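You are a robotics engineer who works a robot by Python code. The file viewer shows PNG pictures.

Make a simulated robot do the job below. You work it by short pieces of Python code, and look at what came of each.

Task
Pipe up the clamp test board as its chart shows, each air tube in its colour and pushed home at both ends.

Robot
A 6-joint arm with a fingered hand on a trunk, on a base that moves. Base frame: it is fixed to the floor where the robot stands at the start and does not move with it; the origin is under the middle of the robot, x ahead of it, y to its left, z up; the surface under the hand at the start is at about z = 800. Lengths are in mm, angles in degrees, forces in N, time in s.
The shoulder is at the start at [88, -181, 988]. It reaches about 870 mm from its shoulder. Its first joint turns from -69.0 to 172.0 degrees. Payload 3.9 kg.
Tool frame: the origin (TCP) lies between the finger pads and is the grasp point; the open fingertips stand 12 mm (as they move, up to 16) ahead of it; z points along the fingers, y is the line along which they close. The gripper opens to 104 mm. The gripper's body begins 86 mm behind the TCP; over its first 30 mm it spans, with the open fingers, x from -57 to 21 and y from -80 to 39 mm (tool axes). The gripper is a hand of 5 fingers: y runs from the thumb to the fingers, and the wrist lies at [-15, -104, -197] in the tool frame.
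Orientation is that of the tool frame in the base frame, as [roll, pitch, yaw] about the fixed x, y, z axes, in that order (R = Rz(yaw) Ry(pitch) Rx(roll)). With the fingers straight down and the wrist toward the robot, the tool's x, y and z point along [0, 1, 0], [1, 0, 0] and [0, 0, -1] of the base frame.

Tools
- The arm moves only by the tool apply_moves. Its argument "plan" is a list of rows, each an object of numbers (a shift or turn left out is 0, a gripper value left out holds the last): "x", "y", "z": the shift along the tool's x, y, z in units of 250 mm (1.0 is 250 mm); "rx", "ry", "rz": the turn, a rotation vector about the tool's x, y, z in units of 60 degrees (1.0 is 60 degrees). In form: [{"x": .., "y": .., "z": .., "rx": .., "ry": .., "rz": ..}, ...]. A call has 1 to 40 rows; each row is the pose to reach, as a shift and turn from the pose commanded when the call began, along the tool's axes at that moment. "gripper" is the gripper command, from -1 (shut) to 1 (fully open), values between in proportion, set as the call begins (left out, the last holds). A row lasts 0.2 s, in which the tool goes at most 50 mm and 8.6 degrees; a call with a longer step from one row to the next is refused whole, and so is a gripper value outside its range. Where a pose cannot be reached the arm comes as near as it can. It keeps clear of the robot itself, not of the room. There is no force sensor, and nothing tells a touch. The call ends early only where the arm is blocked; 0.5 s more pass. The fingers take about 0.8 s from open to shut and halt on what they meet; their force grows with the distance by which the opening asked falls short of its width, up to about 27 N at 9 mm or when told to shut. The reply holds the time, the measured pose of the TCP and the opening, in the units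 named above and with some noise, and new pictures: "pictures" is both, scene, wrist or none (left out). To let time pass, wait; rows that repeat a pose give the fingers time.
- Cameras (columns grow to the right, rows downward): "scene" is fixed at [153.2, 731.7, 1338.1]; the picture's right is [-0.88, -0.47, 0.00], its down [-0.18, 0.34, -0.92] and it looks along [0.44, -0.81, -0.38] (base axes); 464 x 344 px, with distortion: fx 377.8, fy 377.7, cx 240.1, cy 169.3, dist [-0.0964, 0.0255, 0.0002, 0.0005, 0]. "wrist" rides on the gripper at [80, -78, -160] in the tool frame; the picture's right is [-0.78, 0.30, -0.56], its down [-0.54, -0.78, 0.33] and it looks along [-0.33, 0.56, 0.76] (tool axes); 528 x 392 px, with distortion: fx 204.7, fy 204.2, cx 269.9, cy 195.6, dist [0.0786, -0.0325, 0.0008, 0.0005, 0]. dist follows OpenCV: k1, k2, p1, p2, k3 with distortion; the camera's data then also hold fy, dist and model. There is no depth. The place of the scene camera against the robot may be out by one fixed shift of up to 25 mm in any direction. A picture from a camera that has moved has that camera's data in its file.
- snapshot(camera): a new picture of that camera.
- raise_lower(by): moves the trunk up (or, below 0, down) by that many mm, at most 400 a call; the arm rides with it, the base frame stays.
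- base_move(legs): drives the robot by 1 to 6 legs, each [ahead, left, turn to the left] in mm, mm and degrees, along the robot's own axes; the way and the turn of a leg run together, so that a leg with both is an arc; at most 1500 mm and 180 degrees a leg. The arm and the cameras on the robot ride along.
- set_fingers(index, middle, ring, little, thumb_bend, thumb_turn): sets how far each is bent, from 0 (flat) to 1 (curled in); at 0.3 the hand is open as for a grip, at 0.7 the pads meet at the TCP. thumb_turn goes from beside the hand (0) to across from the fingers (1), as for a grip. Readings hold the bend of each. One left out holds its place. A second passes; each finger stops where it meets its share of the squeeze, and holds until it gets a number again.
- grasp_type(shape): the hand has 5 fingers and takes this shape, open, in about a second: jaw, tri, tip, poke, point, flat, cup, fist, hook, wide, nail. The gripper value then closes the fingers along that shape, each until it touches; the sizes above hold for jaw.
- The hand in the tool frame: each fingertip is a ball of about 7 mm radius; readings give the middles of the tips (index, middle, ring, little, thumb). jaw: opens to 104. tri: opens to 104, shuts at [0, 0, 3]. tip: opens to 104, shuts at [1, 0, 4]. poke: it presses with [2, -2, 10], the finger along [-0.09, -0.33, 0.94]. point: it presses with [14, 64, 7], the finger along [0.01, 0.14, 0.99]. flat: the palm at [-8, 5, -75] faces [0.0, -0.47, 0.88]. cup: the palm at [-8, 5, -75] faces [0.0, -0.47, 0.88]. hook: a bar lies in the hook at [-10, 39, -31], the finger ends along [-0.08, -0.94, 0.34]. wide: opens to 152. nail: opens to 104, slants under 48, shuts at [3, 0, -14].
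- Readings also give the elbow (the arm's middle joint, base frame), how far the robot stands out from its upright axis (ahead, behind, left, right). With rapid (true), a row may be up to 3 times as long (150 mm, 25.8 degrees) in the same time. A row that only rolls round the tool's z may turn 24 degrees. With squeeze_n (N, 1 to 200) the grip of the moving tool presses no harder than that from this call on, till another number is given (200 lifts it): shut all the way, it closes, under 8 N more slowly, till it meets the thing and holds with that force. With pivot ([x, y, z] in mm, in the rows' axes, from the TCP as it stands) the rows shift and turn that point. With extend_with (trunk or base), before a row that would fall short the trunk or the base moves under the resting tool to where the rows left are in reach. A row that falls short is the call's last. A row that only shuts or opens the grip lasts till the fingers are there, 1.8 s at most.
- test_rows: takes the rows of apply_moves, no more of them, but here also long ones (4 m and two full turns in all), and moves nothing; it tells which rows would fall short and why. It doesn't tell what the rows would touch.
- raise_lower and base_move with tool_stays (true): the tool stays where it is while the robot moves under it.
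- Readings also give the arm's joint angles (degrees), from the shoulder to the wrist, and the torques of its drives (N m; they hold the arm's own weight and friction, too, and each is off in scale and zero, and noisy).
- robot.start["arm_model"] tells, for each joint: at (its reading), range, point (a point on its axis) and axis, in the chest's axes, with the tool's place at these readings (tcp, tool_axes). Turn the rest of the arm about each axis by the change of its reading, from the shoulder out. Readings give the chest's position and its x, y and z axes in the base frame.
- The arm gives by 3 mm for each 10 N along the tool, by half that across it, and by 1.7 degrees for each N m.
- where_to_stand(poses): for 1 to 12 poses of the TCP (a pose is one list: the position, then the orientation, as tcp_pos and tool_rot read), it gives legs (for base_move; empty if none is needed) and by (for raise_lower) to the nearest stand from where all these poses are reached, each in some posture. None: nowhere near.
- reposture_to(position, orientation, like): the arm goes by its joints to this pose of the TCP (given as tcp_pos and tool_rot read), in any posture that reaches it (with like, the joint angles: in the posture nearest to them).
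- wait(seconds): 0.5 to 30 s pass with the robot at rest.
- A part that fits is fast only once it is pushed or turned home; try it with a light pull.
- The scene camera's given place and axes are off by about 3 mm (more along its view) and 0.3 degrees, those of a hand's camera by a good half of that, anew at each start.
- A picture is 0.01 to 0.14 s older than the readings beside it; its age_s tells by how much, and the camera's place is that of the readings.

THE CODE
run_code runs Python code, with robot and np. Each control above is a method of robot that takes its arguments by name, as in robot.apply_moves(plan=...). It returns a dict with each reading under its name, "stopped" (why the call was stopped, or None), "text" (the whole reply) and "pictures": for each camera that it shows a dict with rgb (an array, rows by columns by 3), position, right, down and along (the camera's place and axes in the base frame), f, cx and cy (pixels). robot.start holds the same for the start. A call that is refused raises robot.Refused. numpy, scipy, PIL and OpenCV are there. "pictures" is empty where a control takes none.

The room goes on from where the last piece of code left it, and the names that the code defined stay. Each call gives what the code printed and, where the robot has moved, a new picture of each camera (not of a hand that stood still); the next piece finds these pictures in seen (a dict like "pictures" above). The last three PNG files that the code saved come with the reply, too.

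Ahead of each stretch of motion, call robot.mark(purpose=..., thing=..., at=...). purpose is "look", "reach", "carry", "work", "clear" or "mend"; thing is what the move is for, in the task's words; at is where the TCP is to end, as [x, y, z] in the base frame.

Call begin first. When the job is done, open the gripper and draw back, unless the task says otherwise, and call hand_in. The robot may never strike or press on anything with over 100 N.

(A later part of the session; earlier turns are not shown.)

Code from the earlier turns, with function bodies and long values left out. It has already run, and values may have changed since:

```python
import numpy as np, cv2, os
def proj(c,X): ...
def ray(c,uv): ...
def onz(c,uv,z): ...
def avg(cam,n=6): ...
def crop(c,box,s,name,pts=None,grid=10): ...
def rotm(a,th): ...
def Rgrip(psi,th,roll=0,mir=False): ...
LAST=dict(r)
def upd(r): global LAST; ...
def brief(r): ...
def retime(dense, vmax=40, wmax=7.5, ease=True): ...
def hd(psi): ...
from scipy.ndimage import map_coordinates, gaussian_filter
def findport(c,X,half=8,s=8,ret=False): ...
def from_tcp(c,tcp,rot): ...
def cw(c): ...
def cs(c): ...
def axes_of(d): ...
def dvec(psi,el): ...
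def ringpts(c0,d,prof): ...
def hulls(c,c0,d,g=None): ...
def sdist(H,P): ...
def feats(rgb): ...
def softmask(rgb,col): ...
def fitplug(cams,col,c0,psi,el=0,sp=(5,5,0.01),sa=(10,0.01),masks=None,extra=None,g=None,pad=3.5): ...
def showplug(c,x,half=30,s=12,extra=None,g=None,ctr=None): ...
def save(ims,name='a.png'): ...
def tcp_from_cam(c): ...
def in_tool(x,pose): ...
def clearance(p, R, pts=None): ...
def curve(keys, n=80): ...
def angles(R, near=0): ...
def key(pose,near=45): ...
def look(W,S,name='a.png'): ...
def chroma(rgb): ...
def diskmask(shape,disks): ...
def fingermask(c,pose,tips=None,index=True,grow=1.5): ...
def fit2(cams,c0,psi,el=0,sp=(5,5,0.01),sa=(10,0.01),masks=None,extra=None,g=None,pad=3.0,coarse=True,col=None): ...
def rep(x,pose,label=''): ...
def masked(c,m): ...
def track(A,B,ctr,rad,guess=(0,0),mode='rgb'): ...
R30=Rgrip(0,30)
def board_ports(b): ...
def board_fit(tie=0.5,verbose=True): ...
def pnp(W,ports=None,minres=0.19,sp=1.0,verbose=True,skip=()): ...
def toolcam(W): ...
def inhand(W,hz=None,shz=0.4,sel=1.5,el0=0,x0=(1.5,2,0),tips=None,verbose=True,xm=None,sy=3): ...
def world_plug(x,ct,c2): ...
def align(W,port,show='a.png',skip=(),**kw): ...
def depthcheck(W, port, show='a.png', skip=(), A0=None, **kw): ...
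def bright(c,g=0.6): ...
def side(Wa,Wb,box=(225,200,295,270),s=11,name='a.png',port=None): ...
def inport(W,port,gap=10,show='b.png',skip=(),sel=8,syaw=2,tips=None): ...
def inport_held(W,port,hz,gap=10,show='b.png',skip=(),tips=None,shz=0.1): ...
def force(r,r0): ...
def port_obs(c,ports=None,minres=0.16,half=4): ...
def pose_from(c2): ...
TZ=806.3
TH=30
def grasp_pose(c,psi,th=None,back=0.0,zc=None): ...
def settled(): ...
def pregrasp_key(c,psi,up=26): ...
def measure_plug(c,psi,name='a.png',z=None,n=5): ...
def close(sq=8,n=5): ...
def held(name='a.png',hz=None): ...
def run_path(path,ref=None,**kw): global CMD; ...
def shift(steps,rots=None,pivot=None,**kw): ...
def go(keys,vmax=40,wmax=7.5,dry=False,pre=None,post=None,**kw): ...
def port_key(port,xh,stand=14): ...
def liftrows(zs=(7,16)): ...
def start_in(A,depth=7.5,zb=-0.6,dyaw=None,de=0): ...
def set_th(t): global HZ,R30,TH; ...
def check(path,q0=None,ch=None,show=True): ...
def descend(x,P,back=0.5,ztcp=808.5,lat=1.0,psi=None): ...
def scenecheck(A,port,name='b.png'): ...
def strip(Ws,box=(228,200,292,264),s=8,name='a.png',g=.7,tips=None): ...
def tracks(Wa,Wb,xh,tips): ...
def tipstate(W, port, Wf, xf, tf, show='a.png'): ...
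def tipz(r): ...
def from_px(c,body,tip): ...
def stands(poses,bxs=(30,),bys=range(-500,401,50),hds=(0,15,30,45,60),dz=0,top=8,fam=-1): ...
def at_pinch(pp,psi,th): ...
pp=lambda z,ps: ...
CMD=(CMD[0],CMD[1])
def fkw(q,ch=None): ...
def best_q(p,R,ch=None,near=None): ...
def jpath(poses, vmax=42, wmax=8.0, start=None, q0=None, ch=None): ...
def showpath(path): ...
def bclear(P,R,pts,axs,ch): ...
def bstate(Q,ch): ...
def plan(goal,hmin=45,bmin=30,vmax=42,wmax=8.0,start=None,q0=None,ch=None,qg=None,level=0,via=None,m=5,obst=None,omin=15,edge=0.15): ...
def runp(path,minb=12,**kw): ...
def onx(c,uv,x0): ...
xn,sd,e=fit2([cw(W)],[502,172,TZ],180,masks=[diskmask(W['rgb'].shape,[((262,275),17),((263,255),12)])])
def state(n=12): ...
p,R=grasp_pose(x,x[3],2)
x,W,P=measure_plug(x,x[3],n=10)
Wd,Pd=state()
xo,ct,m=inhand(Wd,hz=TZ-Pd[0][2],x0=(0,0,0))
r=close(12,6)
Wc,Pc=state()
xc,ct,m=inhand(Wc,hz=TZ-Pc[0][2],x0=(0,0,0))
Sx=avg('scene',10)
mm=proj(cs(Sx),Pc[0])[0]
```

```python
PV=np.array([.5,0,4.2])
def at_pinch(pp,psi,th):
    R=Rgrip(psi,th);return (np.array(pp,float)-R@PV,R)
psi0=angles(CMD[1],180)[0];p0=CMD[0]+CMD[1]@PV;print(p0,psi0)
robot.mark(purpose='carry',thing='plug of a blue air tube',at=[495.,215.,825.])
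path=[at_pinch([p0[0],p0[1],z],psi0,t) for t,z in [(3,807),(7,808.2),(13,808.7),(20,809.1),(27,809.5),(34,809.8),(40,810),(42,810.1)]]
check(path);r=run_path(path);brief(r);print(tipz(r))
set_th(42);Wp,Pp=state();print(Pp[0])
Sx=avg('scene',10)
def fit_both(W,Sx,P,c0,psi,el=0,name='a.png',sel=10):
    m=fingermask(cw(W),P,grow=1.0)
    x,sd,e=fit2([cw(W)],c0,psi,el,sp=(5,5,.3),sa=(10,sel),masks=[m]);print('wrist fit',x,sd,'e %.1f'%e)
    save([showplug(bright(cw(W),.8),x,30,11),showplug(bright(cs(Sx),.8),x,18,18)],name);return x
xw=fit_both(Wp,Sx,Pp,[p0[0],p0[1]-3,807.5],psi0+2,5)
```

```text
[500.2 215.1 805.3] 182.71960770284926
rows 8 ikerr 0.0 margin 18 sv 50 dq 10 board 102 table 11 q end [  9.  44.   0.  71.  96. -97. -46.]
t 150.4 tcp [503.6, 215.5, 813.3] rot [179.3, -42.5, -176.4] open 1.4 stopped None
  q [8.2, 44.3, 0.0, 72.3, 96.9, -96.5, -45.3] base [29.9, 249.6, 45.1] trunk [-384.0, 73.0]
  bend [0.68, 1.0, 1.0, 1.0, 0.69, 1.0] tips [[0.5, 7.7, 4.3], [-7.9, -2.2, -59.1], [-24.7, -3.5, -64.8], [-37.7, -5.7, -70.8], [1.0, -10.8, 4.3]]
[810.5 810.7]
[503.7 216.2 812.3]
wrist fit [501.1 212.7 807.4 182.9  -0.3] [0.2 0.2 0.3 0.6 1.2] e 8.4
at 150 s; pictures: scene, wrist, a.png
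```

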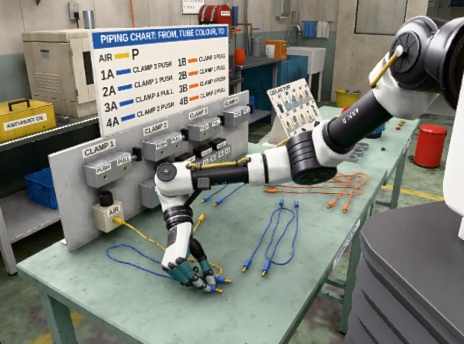

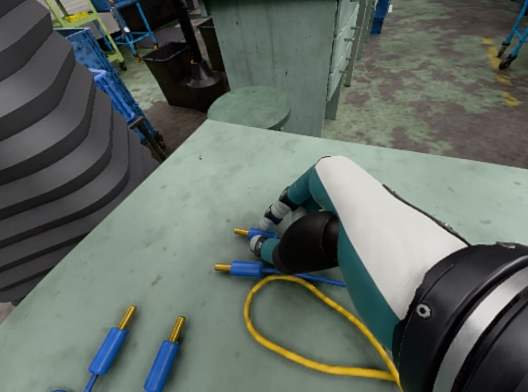

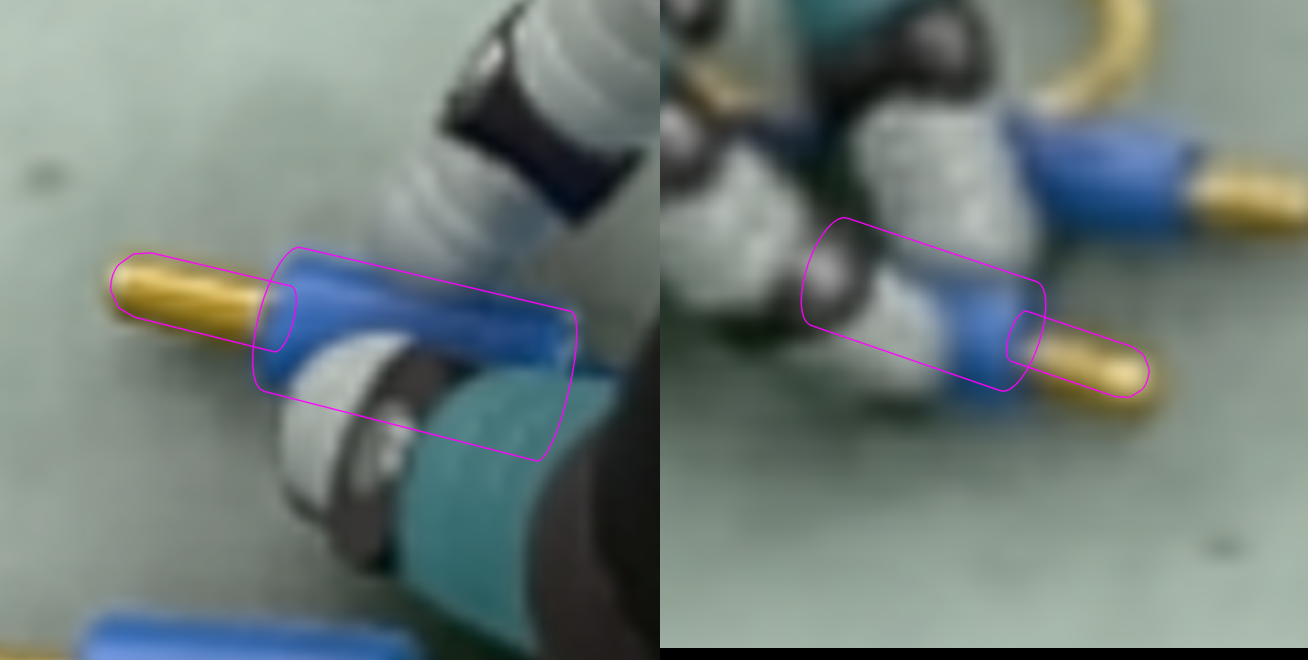

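```python
def tipw(Wk,P,r): return np.array([(P[0]+P[1]@np.array(r['fingertips'][j]))[2] for j in (0,4)])
robot.mark(purpose='mend',thing='plug of a blue air tube',at=[503.,215.,808.])
rf=r
path=[at_pinch([p0[0],p0[1],z],psi0,40) for z in (809,807.5,806,804.5,804,804)]
r=run_path(path,gripper=-1,squeeze_n=3);brief(r);set_th(40)
W1_,P1_=state();print(P1_[0],tipw(W1_,P1_,r),force(r,rf));S1_=avg('scene',10)
r=close(12,5);W2_,P2_=state();print(P2_[0],tipw(W2_,P2_,r),force(r,rf));S2_=avg('scene',10)
strip([Wc,Wp,W1_,W2_],(230,205,286,261),7,'a.png')
mm=proj(cs(Sx),Pp[0])[0]
save([crop(bright(s_,.7),(mm[0]-14,mm[1]-14,mm[0]+22,mm[1]+14),14,None,None,0) for s_ in (Sx,S1_,S2_)],'b.png')
```

```text
t 152.1 tcp [503.7, 216.3, 811.7] rot [179.7, -40.2, -176.9] open 4.2 stopped None
  q [6.6, 45.0, 0.0, 74.8, 96.6, -94.1, -45.3] base [30.0, 249.6, 45.1] trunk [-384.0, 73.0]
  bend [0.67, 0.97, 0.99, 1.0, 0.68, 1.0] tips [[0.7, 7.8, 4.6], [-7.3, -4.0, -53.8], [-24.7, -5.6, -60.7], [-35.9, -7.7, -67.2], [2.0, -12.1, 3.8]]
[503.8 217.6 812.4] [809.4 810.7] [ 0.1  0.6 -9.3]
t 153.2 tcp [503.3, 216.8, 812.0] rot [179.5, -40.2, -176.9] open 2.8 stopped None
  q [6.6, 45.0, 0.0, 74.8, 96.7, -94.1, -45.3] base [29.9, 249.6, 45.1] trunk [-384.0, 73.0]
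  bend [0.68, 1.0, 1.0, 1.0, 0.69, 1.0] tips [[1.0, 8.1, 4.4], [-7.8, -3.2, -57.9], [-25.7, -4.3, -65.9], [-37.9, -5.8, -70.5], [2.0, -12.1, 3.8]]
[503.3 218.1 812.6] [810.  810.9] [  0.2  -0.5 -11.6]
at 153 s; pictures: scene, wrist, a.png, b.png
```

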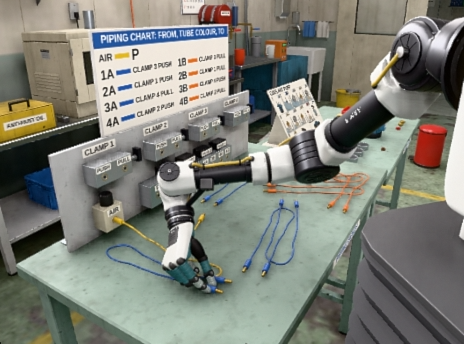

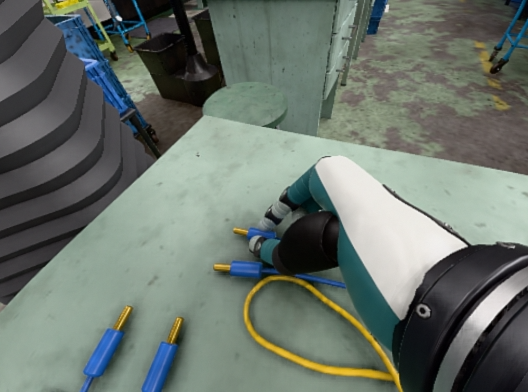

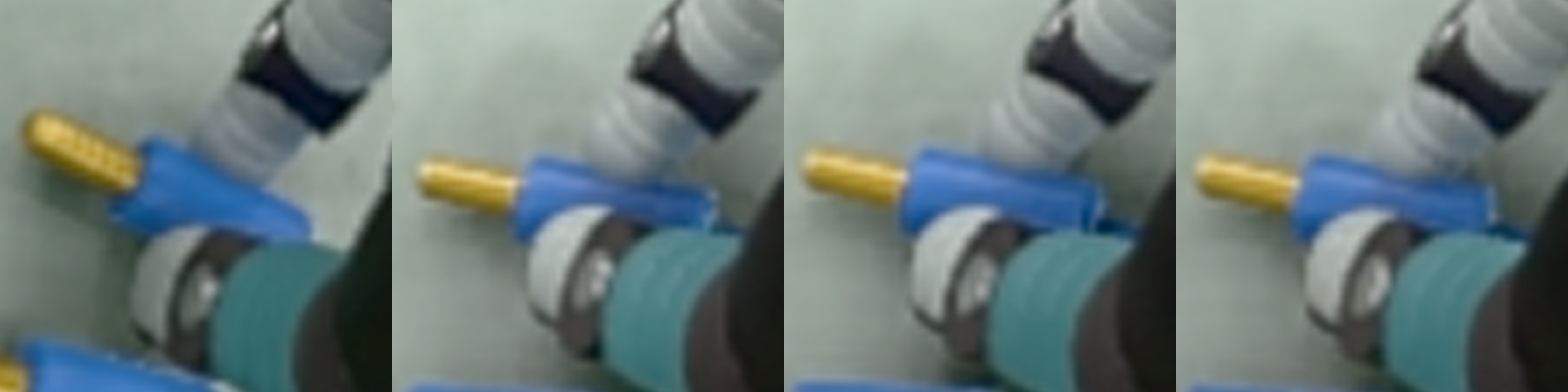

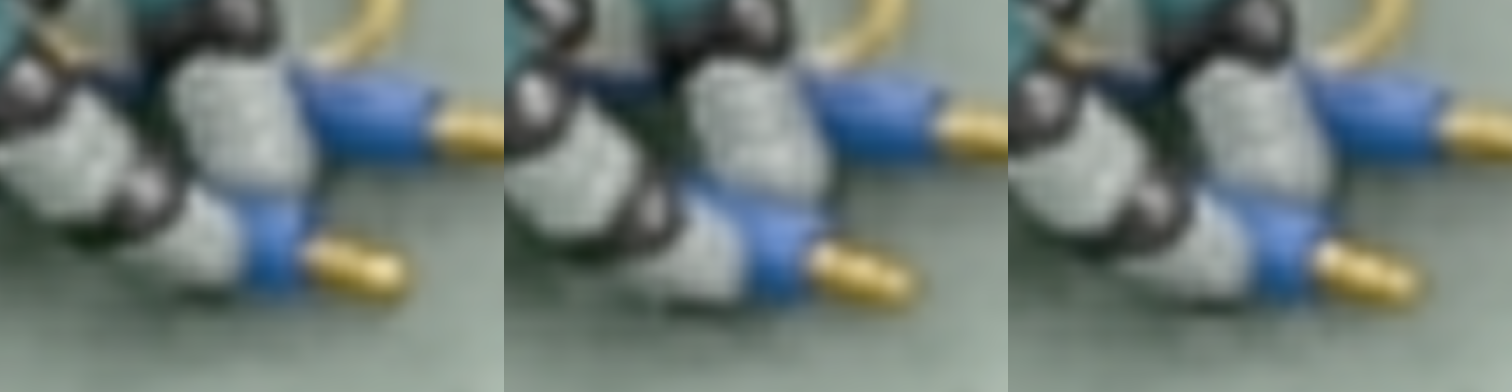

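```python
mk=fingermask(cw(W2_),P2_,grow=1.0)|diskmask(W['rgb'].shape,[((250,232),20)])
xn,sd,e=fit2([cw(W2_)],[500,182,TZ],197,masks=[mk]);print('neighbour',xn,sd,e)
xh,ct,m=inhand(W2_,hz=TZ-P2_[0][2],x0=(2,2,0))
robot.mark(purpose='carry',thing='plug of a blue air tube',at=[float(xn[0]),float(xn[1]),828.])
path=[at_pinch([p0[0],p0[1],z],psi0,40) for z in (806.5,808.5,810,811.5,813.5,817,822)]
r=run_path(path);brief(r)
Wh,Ph=state(8);print(Ph[0]);xh,ct,m=inhand(Wh,hz=-6.2,x0=(2,2,0))
mk=fingermask(cw(Wh),Ph,grow=1.0)
xn,sd,e=fit2([cw(Wh)],xn[:3],xn[3],masks=[mk]);print('neighbour',xn,sd,e)
save([showplug(bright(ct,.8),xh,30,11),showplug(bright(cw(Wh),.8),xn,30,11)],'a.png')
```

```text
neighbour [498.6 182.6 806.3 195.   -0. ] [0.1 0.1 0.  0.2 0. ] 5.782618961750955
in hand [ 3.8  2.6 -6.3  1.3 -0. ] tip [32.7  3.3 -6.4] e 7.9
t 155.1 tcp [502.3, 214.1, 825.1] rot [179.9, -40.0, -177.2] open 3.5 stopped None
  q [4.6, 47.5, 0.0, 78.6, 99.3, -92.7, -42.9] base [29.9, 249.6, 45.1] trunk [-384.0, 73.0]
  bend [0.68, 1.0, 1.0, 1.0, 0.68, 1.0] tips [[1.0, 8.1, 4.4], [-7.8, -3.2, -57.9], [-24.7, -4.6, -64.9], [-37.9, -5.8, -70.5], [-0.6, -13.0, 3.2]]
[504.2 215.2 824.6]
in hand [ 2.4  3.6 -6.2  4.6  0.1] tip [31.2  6.  -6.2] e 8.6
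neighbour [500.1 181.3 806.3 194.4  -0. ] [0.1 0.1 0.  0.3 0. ] 5.892078783612862
at 155 s; pictures: scene, wrist, a.png
```

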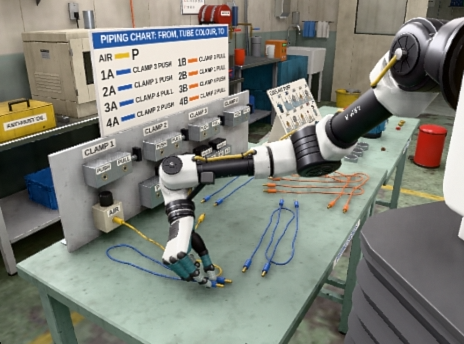

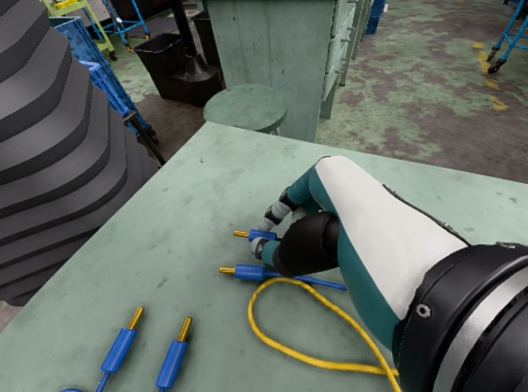

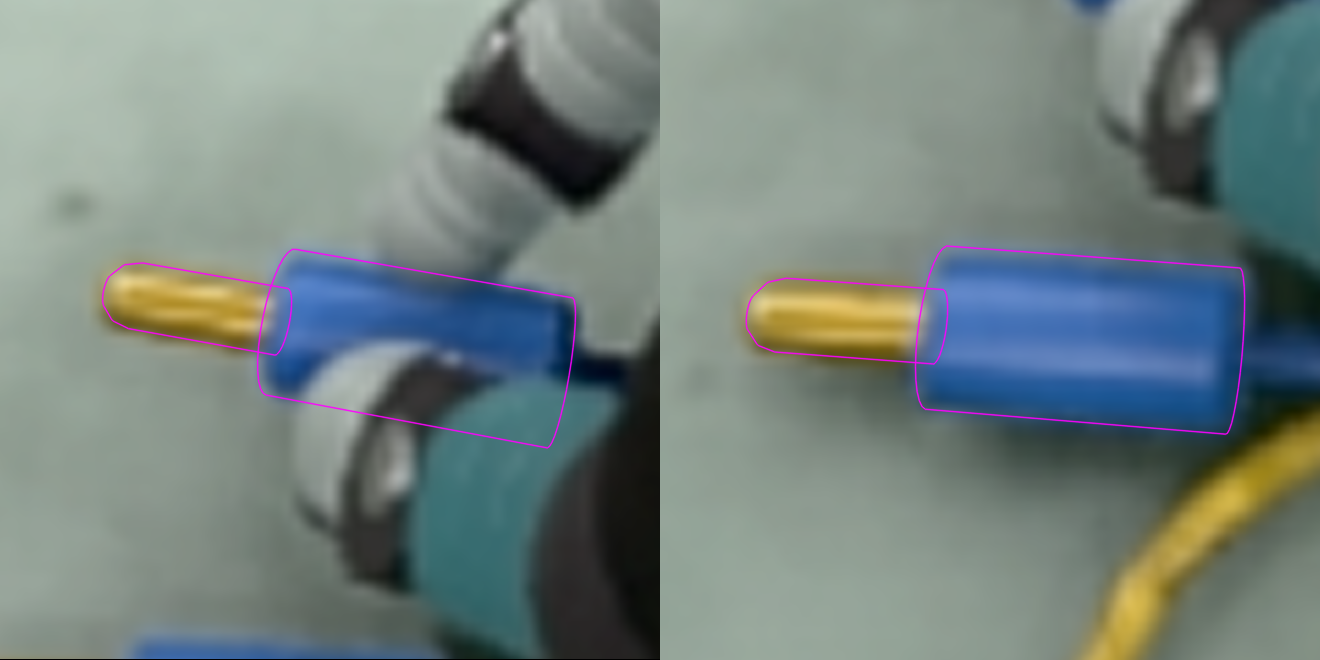

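```python
def plug_pose(target,psi,xh,P=None,th=None):
    # commanded pose that puts the held plug's centre at target with heading psi
    ph=psi-xh[3];R=Rgrip(ph,TH if th is None else th);Rl=rotm(np.array([0,0,1.]),np.radians(ph))
    p=np.array(target,float)-R@(R30.T@xh[:3])
    if P is not None:p[:2]+=0.5*(CMD[0]-P[0])[:2]
    return p,R
g=plug_pose([xn[0],xn[1],822.5],xn[3]-2,xh,Ph)
mid=(CMD[0]+[0,0,5],CMD[1]);ph=angles(g[1],180)[0]
path=retime(curve([key(CMD,180),(CMD[0]+[0,-3,8],psi0,TH,0),(g[0]+[0,0,3],ph,TH,0),(g[0],ph,TH,0)]),12,4)
r=runp(path)
Wh,Ph=state(8);print(Ph[0]);Sx=avg('scene',10)
ct=toolcam(Wh);Xh,dh=world_plug(xh,ct,cw(Wh));print(Xh)
xw=np.r_[Xh,np.degrees(np.arctan2(dh[1],dh[0])),0]
def two(c,a,b,half,s):
    ctr=proj(c,a[:3]+8*dvec(a[3],0))[0];im=showplug(bright(c,.8),a,half,s,ctr=ctr);box=np.array([ctr[0]-half,ctr[1]-half])
    for H in hulls(c,b[:3],dvec(b[3],b[4]),None)[:2]:cv2.polylines(im,[np.round((H-box)*s*8).astype(np.int32)],True,(0,255,255),1,cv2.LINE_AA,3)
    return im
save([two(cw(Wh),xw,xn,30,11),two(cs(Sx),xw,xn,18,18)],'a.png')
```

```text
rows 4 ikerr 0.0 margin 17 sv 60 dq 2 board 100 table 29 q end [  6.  48.   0.  75.  99. -98. -49.]
t 156.4 tcp [501.8, 184.0, 829.9] rot [179.4, -40.1, -171.7] open 3.5 stopped None
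  q [4.0, 49.6, 0.0, 76.9, 100.8, -97.1, -48.2] base [29.9, 249.6, 45.1] trunk [-384.0, 73.0]
  bend [0.68, 1.0, 1.0, 1.0, 0.68, 1.0] tips [[1.0, 8.1, 4.4], [-7.8, -3.2, -57.9], [-24.7, -4.6, -64.9], [-37.9, -5.8, -70.5], [-0.6, -13.0, 3.2]]
[500.8 185.  829.1]
[498.8 181.1 822.8]
at 156 s; pictures: scene, wrist, a.png
```

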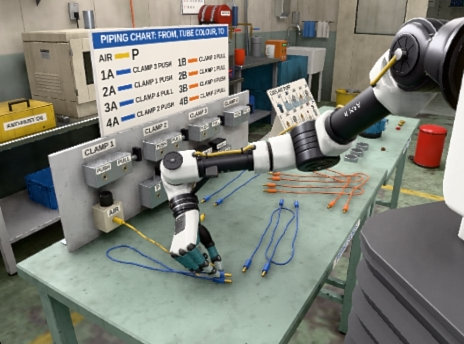

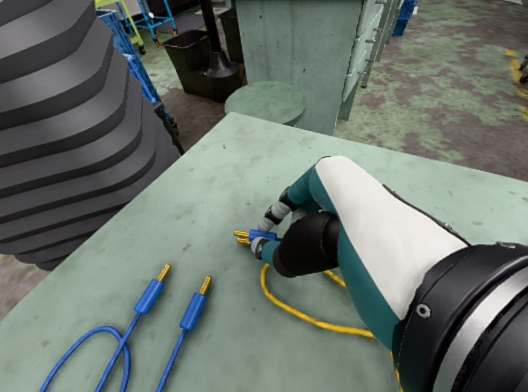

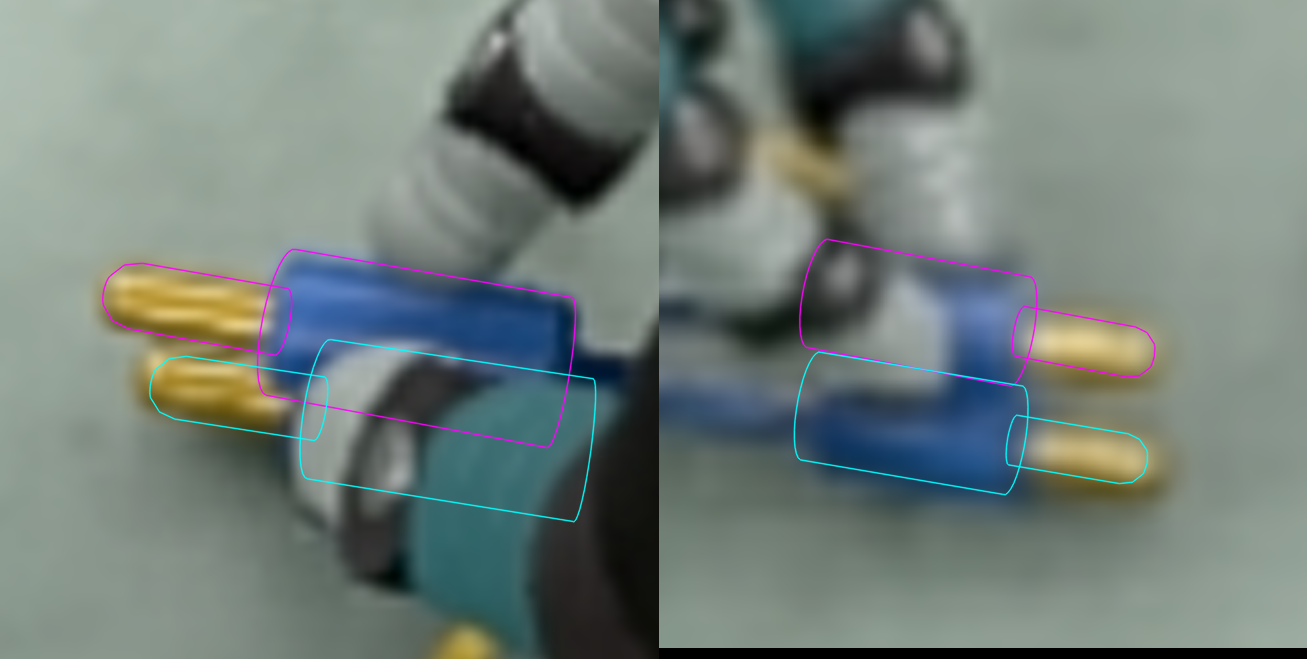

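```python
robot.mark(purpose='work',thing='plug of a blue air tube (seat it in the pinch)',at=[float(CMD[0][0]),float(CMD[0][1]),820.])
rf=LAST
r=run_path(liftrows((-2.5,-4.2)))
r=run_path(liftrows((-.3,-1.5,-3,-4.3,-4.5)),gripper=-1,squeeze_n=3);brief(r)
W1_,P1_=state();print(P1_[0],tipw(W1_,P1_,r),force(r,rf));S1_=avg('scene',10)
strip([Wh,W1_],(228,205,286,263),11,'a.png')
mm=proj(cs(Sx),Ph[0])[0]
save([crop(bright(s_,.7),(mm[0]-14,mm[1]-12,mm[0]+22,mm[1]+20),18,None,None,0) for s_ in (Sx,S1_)],'b.png')
ct=toolcam(Wh);print('pin',track(Wh,W1_,proj(ct,xh[:3]+[21,1,0])[0]+[0,-1],3.5,(0,-1))[0],'front',track(Wh,W1_,proj(ct,xh[:3]+[12,-3,4])[0],4,(0,-1),'c')[0])
print('px per mm up',proj(ct,xh[:3]+[0,0,1])[0]-proj(ct,xh[:3])[0],'per mm left',proj(ct,xh[:3]+[0,1,0])[0]-proj(ct,xh[:3])[0])
```

```text
t 158.7 tcp [501.5, 187.0, 824.7] rot [179.3, -40.1, -171.5] open 3.2 stopped None
  q [5.5, 48.1, 0.0, 74.7, 99.1, -98.1, -49.4] base [29.9, 249.6, 45.1] trunk [-384.0, 73.0]
  bend [0.67, 0.98, 0.99, 1.0, 0.68, 1.0] tips [[0.9, 9.1, 3.9], [-7.7, -2.9, -55.3], [-24.9, -4.3, -61.2], [-37.4, -6.4, -66.7], [1.9, -12.1, 4.2]]
[502.5 188.5 823.3] [821.  821.2] [  2.4  -1.7 -10.1]
pin [-1.  -4.5] front [-1.1 -2.9]
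px per mm up [-0.1 -0.5] per mm left [-0.3  0.9]
at 159 s; pictures: scene, wrist, a.png, b.png
```

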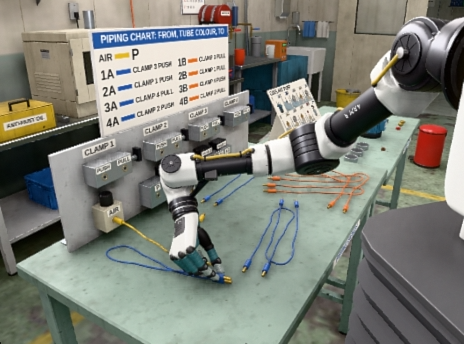

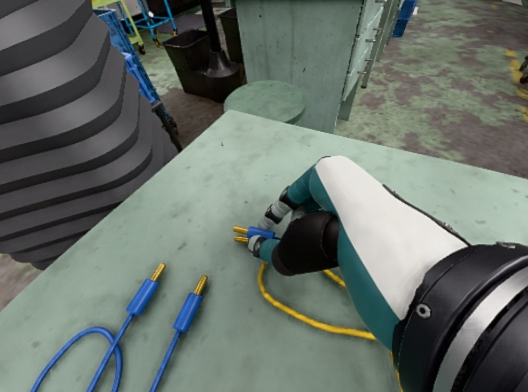

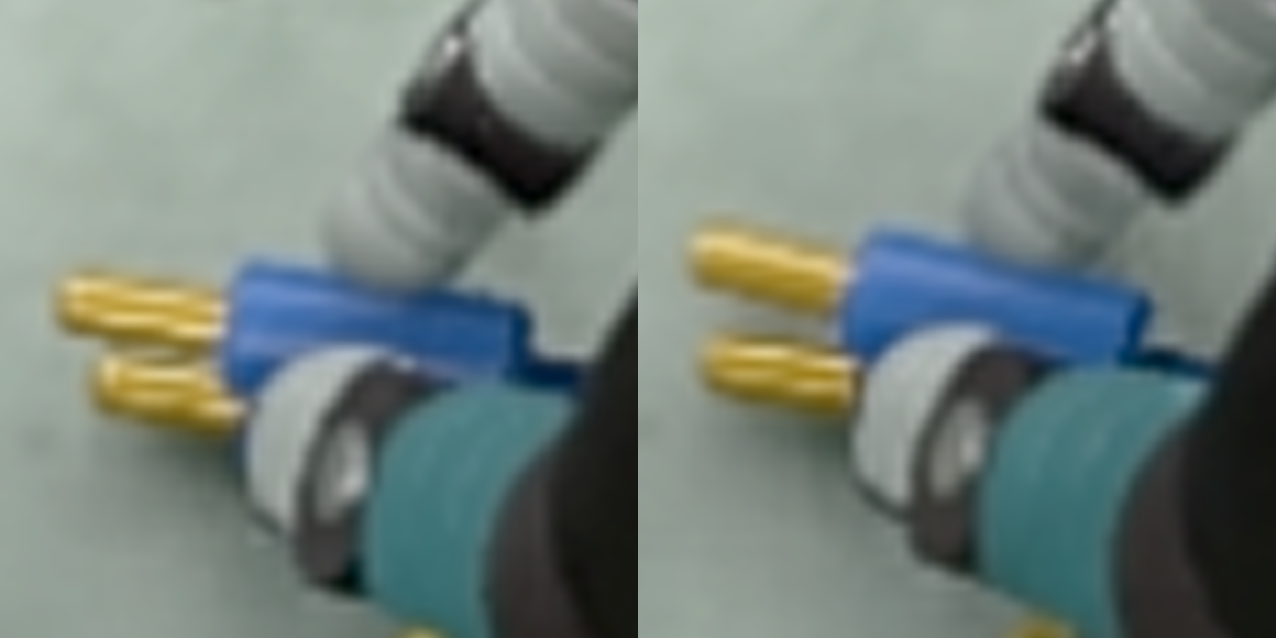

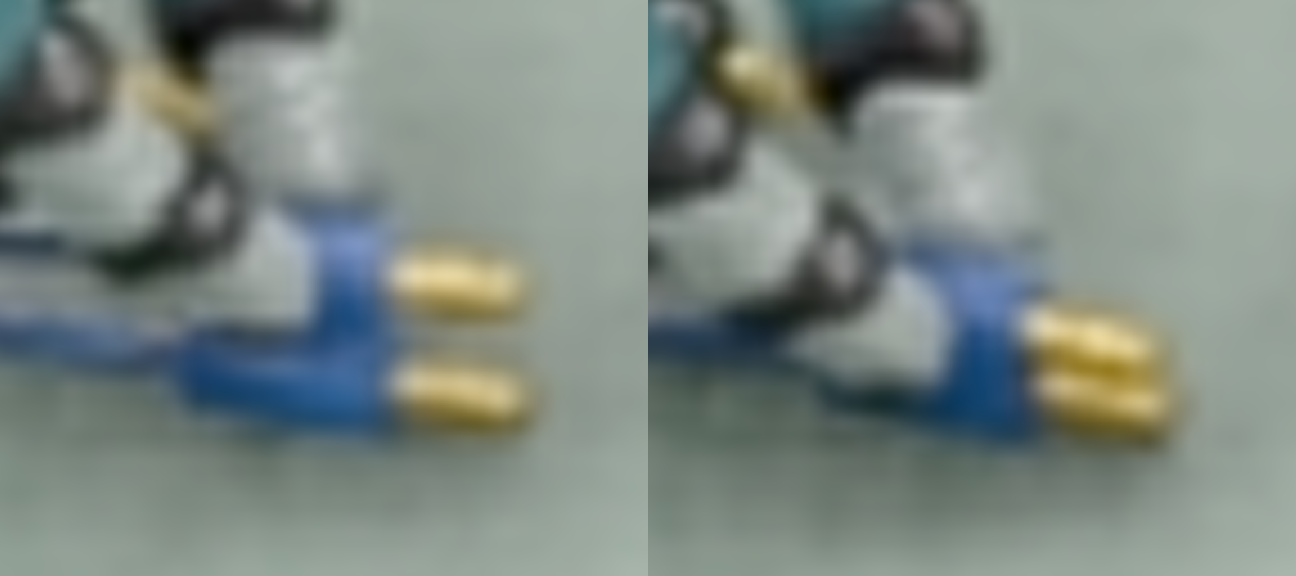

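```python
r=run_path([(CMD[0]+np.array(d),CMD[1]) for d in [(0,-1,.3),(0,-1.5,.6),(0,-1.5,.6),(0,-1.5,.6),(0,-1.5,.6)]],gripper=-1,squeeze_n=1);brief(r)
W2_,P2_=state();print(CMD[0],P2_[0],tipw(W2_,P2_,r),force(r,rf));S2_=avg('scene',10)
strip([Wh,W1_,W2_],(228,205,286,263),9,'a.png')
save([crop(bright(s_,.7),(mm[0]-14,mm[1]-12,mm[0]+22,mm[1]+20),14,None,None,0) for s_ in (Sx,S1_,S2_)],'b.png')
```

```text
t 159.8 tcp [502.7, 183.4, 820.2] rot [179.4, -40.1, -171.7] open 1.7 stopped None
  q [5.2, 48.2, 0.0, 74.7, 99.0, -97.9, -49.6] base [30.0, 249.6, 45.1] trunk [-384.0, 73.0]
  bend [0.65, 0.95, 0.97, 0.98, 0.68, 1.0] tips [[0.9, 10.3, 5.0], [-7.7, -4.2, -50.3], [-25.2, -6.0, -57.4], [-36.5, -8.7, -64.0], [0.1, -12.3, 3.5]]
[501.6 183.8 820.6] [502.5 184.7 821.6] [818.5 819. ] [ 0.9 -0.7 -1.2]
at 160 s; pictures: scene, wrist, a.png, b.png
```

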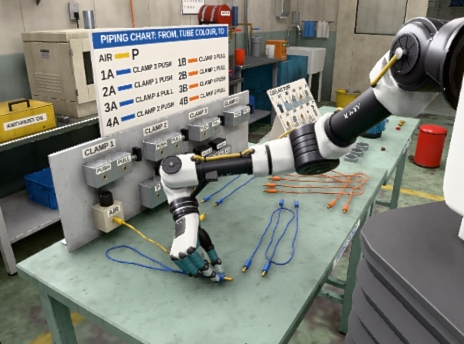

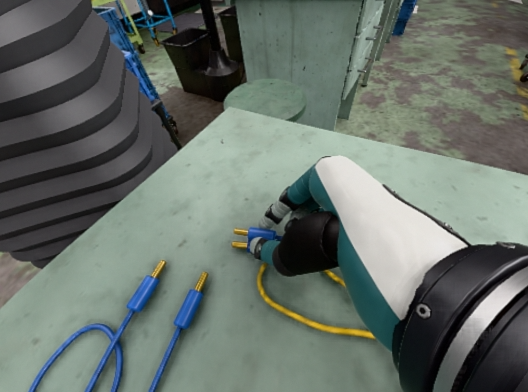

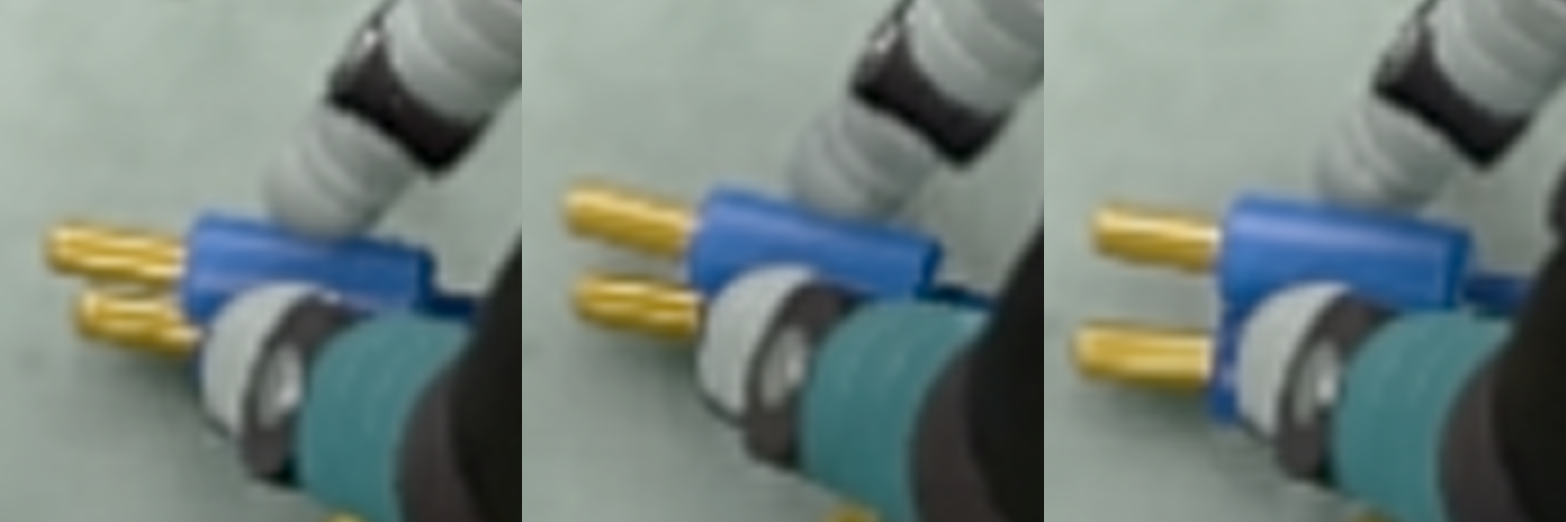

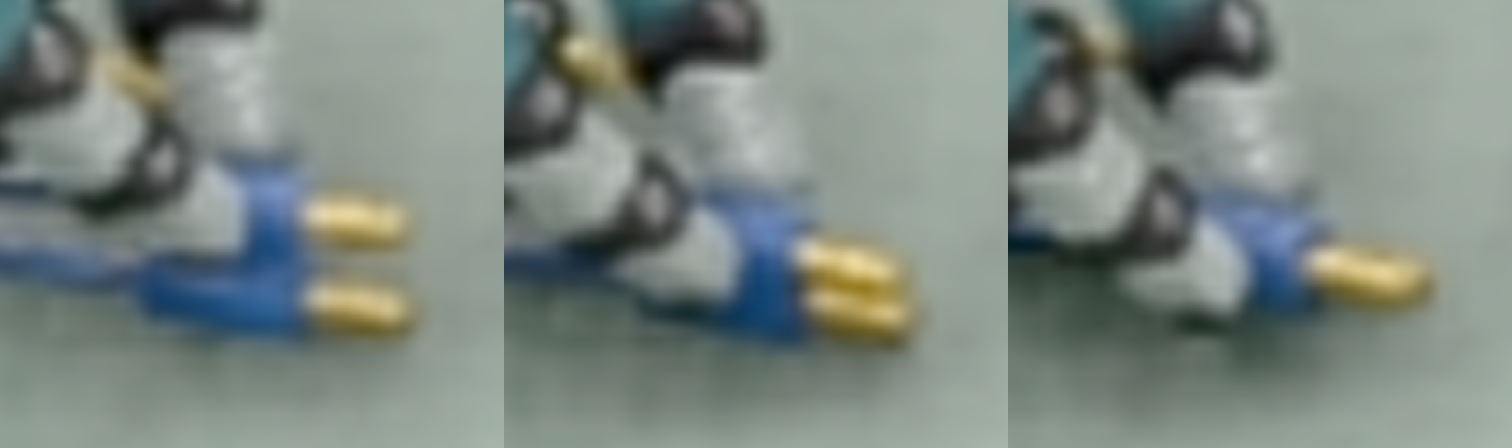

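```python
r=close(14,5)
r=run_path(liftrows((3,7)));brief(r)
W3_,P3_=state();print(CMD[0],P3_[0],tipw(W3_,P3_,r));S3_=avg('scene',10)
strip([Wh,W2_,W3_],(228,205,286,263),9,'a.png')
save([crop(bright(s_,.7),(mm[0]-14,mm[1]-12,mm[0]+22,mm[1]+20),14,None,None,0) for s_ in (Sx,S2_,S3_)],'b.png')
def visw(Wk):
    # profile across the plug through the thumb tip: far edge of the plug to near edge of the thumb
    C=chroma(Wk['rgb']);out=[]
    for u in np.arange(254,268,1.5):
        v=np.arange(220,246,.1);c=np.stack([map_coordinates(C[...,i],[v,u+0*v],order=1) for i in range(C.shape[2])],1)
        s=np.linalg.norm(c,axis=1);k=np.where(s>0.55*s.max())[0];out.append((u,v[k[0]],v[k[-1]],v[k[-1]]-v[k[0]]))
    o=np.array(out);i=o[:,3].argmin();return o[i]
for nm,Wk in [('th2',Wc),('pivot',Wp),('lifted',Wh),('sq3',W1_),('sq1',W2_),('now',W3_)]:print(nm,visw(Wk))
```

```text
t 161.4 tcp [502.6, 183.0, 820.2] rot [179.6, -40.1, -171.7] open 3.2 stopped None
  q [5.1, 48.2, 0.0, 74.8, 99.0, -97.9, -49.6] base [29.9, 249.6, 45.1] trunk [-384.0, 73.0]
  bend [0.68, 0.99, 1.0, 1.0, 0.68, 1.0] tips [[2.1, 7.3, 3.3], [-7.6, -3.9, -56.1], [-25.2, -4.6, -62.6], [-36.1, -6.5, -69.1], [-0.3, -11.9, 2.4]]
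t 162.7 tcp [500.9, 182.6, 826.9] rot [179.4, -40.1, -171.7] open 3.6 stopped None
  q [4.3, 49.2, 0.0, 76.2, 100.3, -97.4, -48.8] base [29.9, 249.6, 45.1] trunk [-384.0, 73.0]
  bend [0.67, 1.0, 1.0, 1.0, 0.69, 1.0] tips [[1.2, 8.9, 4.1], [-8.8, -2.2, -59.0], [-24.7, -4.4, -64.4], [-36.1, -5.8, -69.7], [0.8, -12.9, 4.0]]
[501.6 183.8 827.6] [501.1 185.6 826.8] [824.6 824.2]
th2 [264.5 231.1 237.7   6.6]
pivot [261.5 230.5 235.    4.5]
lifted [263.  231.8 236.9   5.1]
sq3 [260.  228.5 235.    6.5]
sq1 [260.  227.9 236.4   8.5]
now [261.5 229.2 236.3   7.1]
at 163 s; pictures: scene, wrist, a.png, b.png
```

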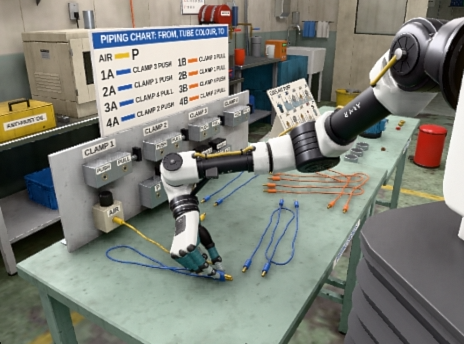

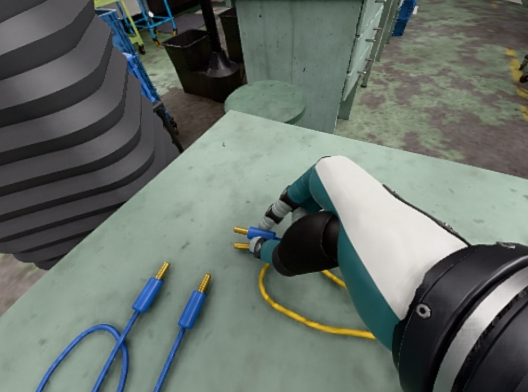

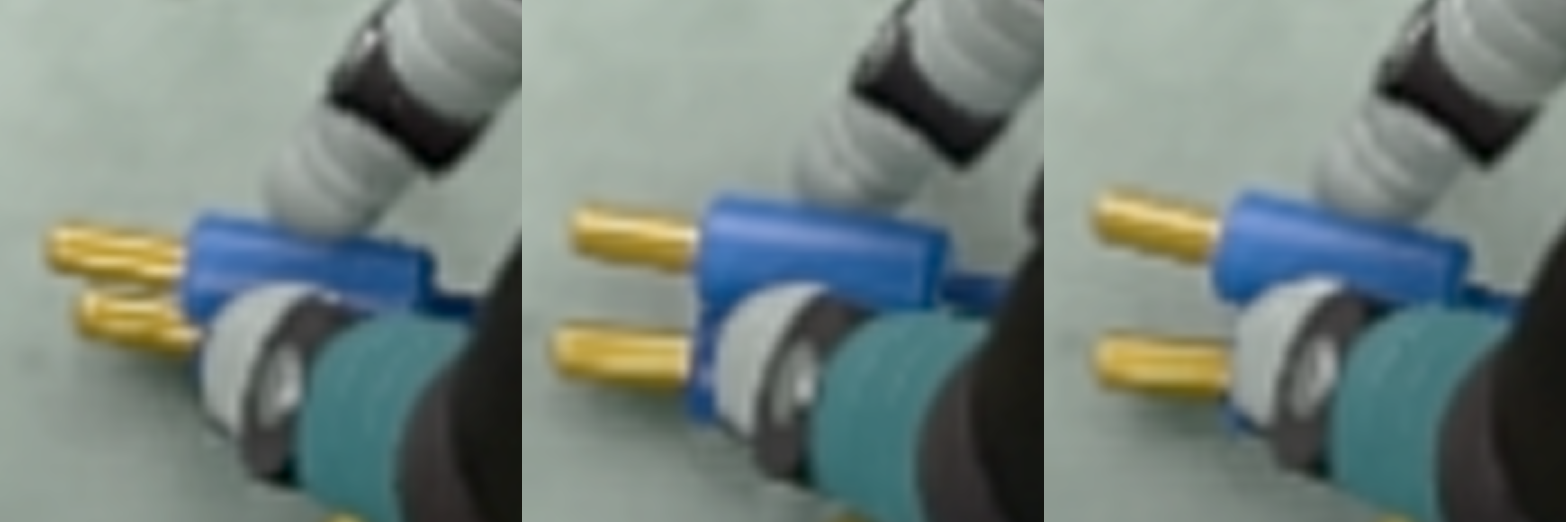

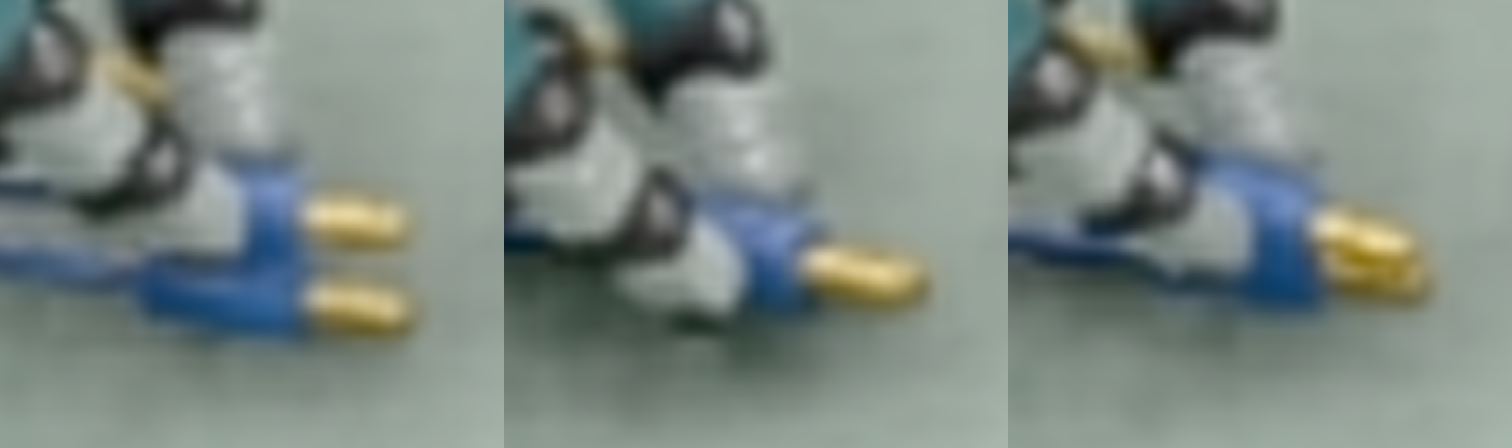

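```python
def offs(Wk): return (9.0-visw(Wk)[3])/1.07
def hz_of(Wk): return (R30@PV)[2]-offs(Wk)
def pinfit(W,P,c,psi,xh):
    ct=toolcam(W);m=fingermask(cw(W),P,grow=1.0);d=dvec(xh[3],xh[4]);yy,xx=np.mgrid[:392,:528];Pp=np.c_[xx.ravel(),yy.ravel()]
    sub=(abs(Pp[:,0]-255)<50)&(abs(Pp[:,1]-235)<40);mm_=np.zeros(len(Pp),bool)
    for H in hulls(ct,xh[:3],d,None)[:2]:mm_[sub]|=sdist(H,Pp[sub])<1.2
    return fit2([cw(W)],[c[0],c[1],TZ],psi,masks=[m|mm_.reshape(392,528)],sa=(1,.01),coarse=False)
xh,ct,m=inhand(W3_,hz=hz_of(W3_),x0=(2,1,0),xm=diskmask(W['rgb'].shape,[((u,246),5) for u in range(232,252,3)]))
a=np.ravel(onz(cw(W3_),(235.8,244.5),TZ));print(a)
xn2,sd,e=pinfit(W3_,P3_,a-26*hd(196),196,xh);print(xn2,sd,e)
Xh,dh=world_plug(xh,ct,cw(W3_));xw=np.r_[Xh,np.degrees(np.arctan2(dh[1],dh[0])),0];print(xw)
save([two(cw(W3_),xw,xn2,30,11),two(cs(S3_),xw,xn2,18,18)],'a.png')
```

```text
in hand [ 3.4  2.9 -4.7 -0.2 -0.1] tip [32.3  2.8 -4.8] e 8.6
[474.2 169.2 806.3]
[500.  176.6 806.3 196.6   0. ] [0.2 0.3 0.  0.8 0. ] 6.222515664561286
[ 498.2  182.2  822.1 -172.2    0. ]
at 163 s; pictures: a.png
```

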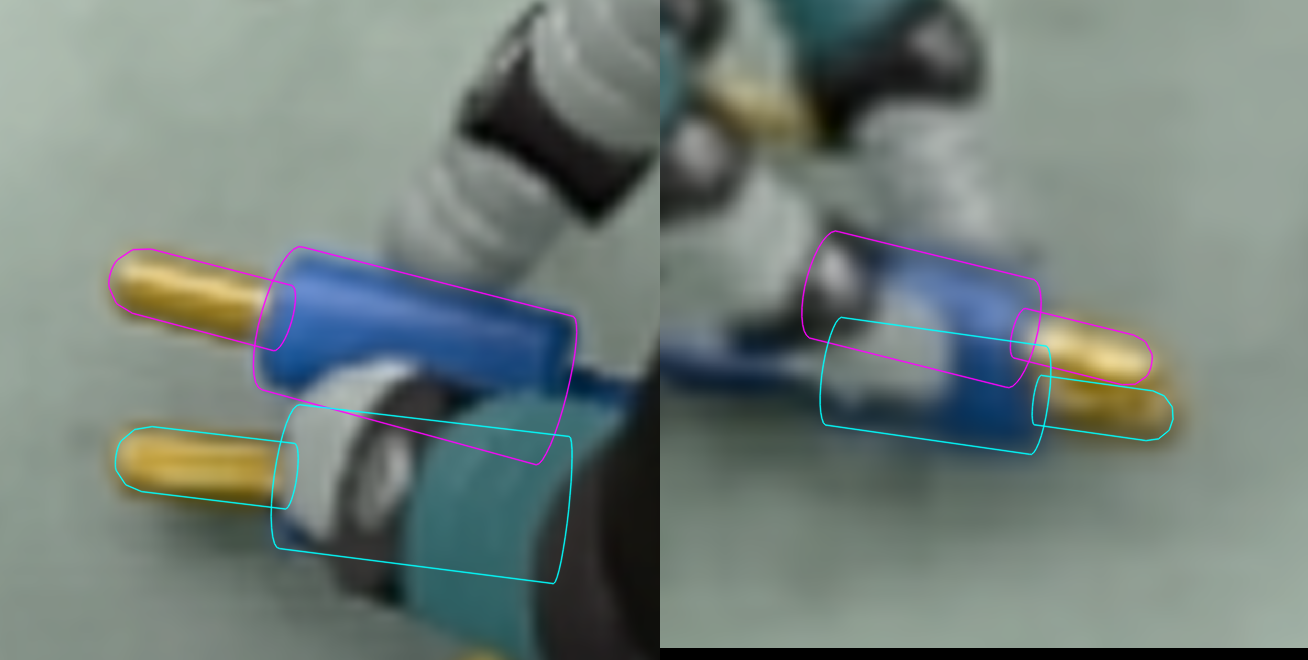

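```python
d=np.r_[(xn2[:2]-Xh[:2]),0];ph=angles(CMD[1],180)[0]+5;Rn=Rgrip(ph,TH);c0=CMD[0]+CMD[1]@PV
pz=lambda f,dz:(c0+d*f+[0,0,dz]-Rn@PV,Rn)
gap=Xh[2]-819.05
r=run_path([pz(.7,-.5),pz(1,-gap*.7),pz(1,-gap+.2)])
dz=-gap-(offs(W3_)+0.8)-0.7
r=run_path([pz(1,-gap),pz(1,-gap-1),pz(1,dz+.8),pz(1,dz),pz(1,dz)],gripper=-1,squeeze_n=1);brief(r)
W1_,P1_=state();S1_=avg('scene',10);print(CMD[0],P1_[0],visw(W1_))
r=close(20,5);W2_,P2_=state();S2_=avg('scene',10);print(P2_[0],visw(W2_))
strip([W3_,W1_,W2_],(228,205,286,263),9,'a.png')
save([crop(bright(s_,.7),(mm[0]-14,mm[1]-12,mm[0]+22,mm[1]+20),14,None,None,0) for s_ in (S3_,S1_,S2_)],'b.png')
```

```text
t 165.2 tcp [503.6, 177.6, 822.7] rot [179.3, -40.2, -166.8] open 2.0 stopped None
  q [8.0, 46.7, 0.0, 72.5, 96.1, -103.2, -52.8] base [29.9, 249.6, 45.1] trunk [-384.0, 73.0]
  bend [0.65, 0.95, 0.97, 0.98, 0.68, 1.0] tips [[0.6, 10.4, 4.8], [-7.5, -4.0, -51.3], [-24.7, -6.8, -58.4], [-36.9, -8.2, -65.0], [0.8, -12.9, 4.0]]
[503.3 178.4 821.3] [503.2 178.5 821.9] [261.5 228.3 236.4   8.1]
t 166.6 tcp [503.4, 177.6, 823.0] rot [179.3, -40.2, -166.7] open 2.7 stopped None
  q [8.0, 46.7, 0.0, 72.6, 96.2, -103.3, -52.8] base [30.0, 249.6, 45.1] trunk [-384.0, 73.0]
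  bend [0.67, 1.0, 1.0, 1.0, 0.68, 1.0] tips [[1.2, 9.8, 4.4], [-9.7, -2.9, -58.2], [-25.1, -5.1, -65.2], [-37.2, -4.4, -70.0], [0.2, -10.9, 2.8]]
[503.  178.4 822.2] [263.  229.5 235.4   5.9]
at 167 s; pictures: scene, wrist, a.png, b.png
```

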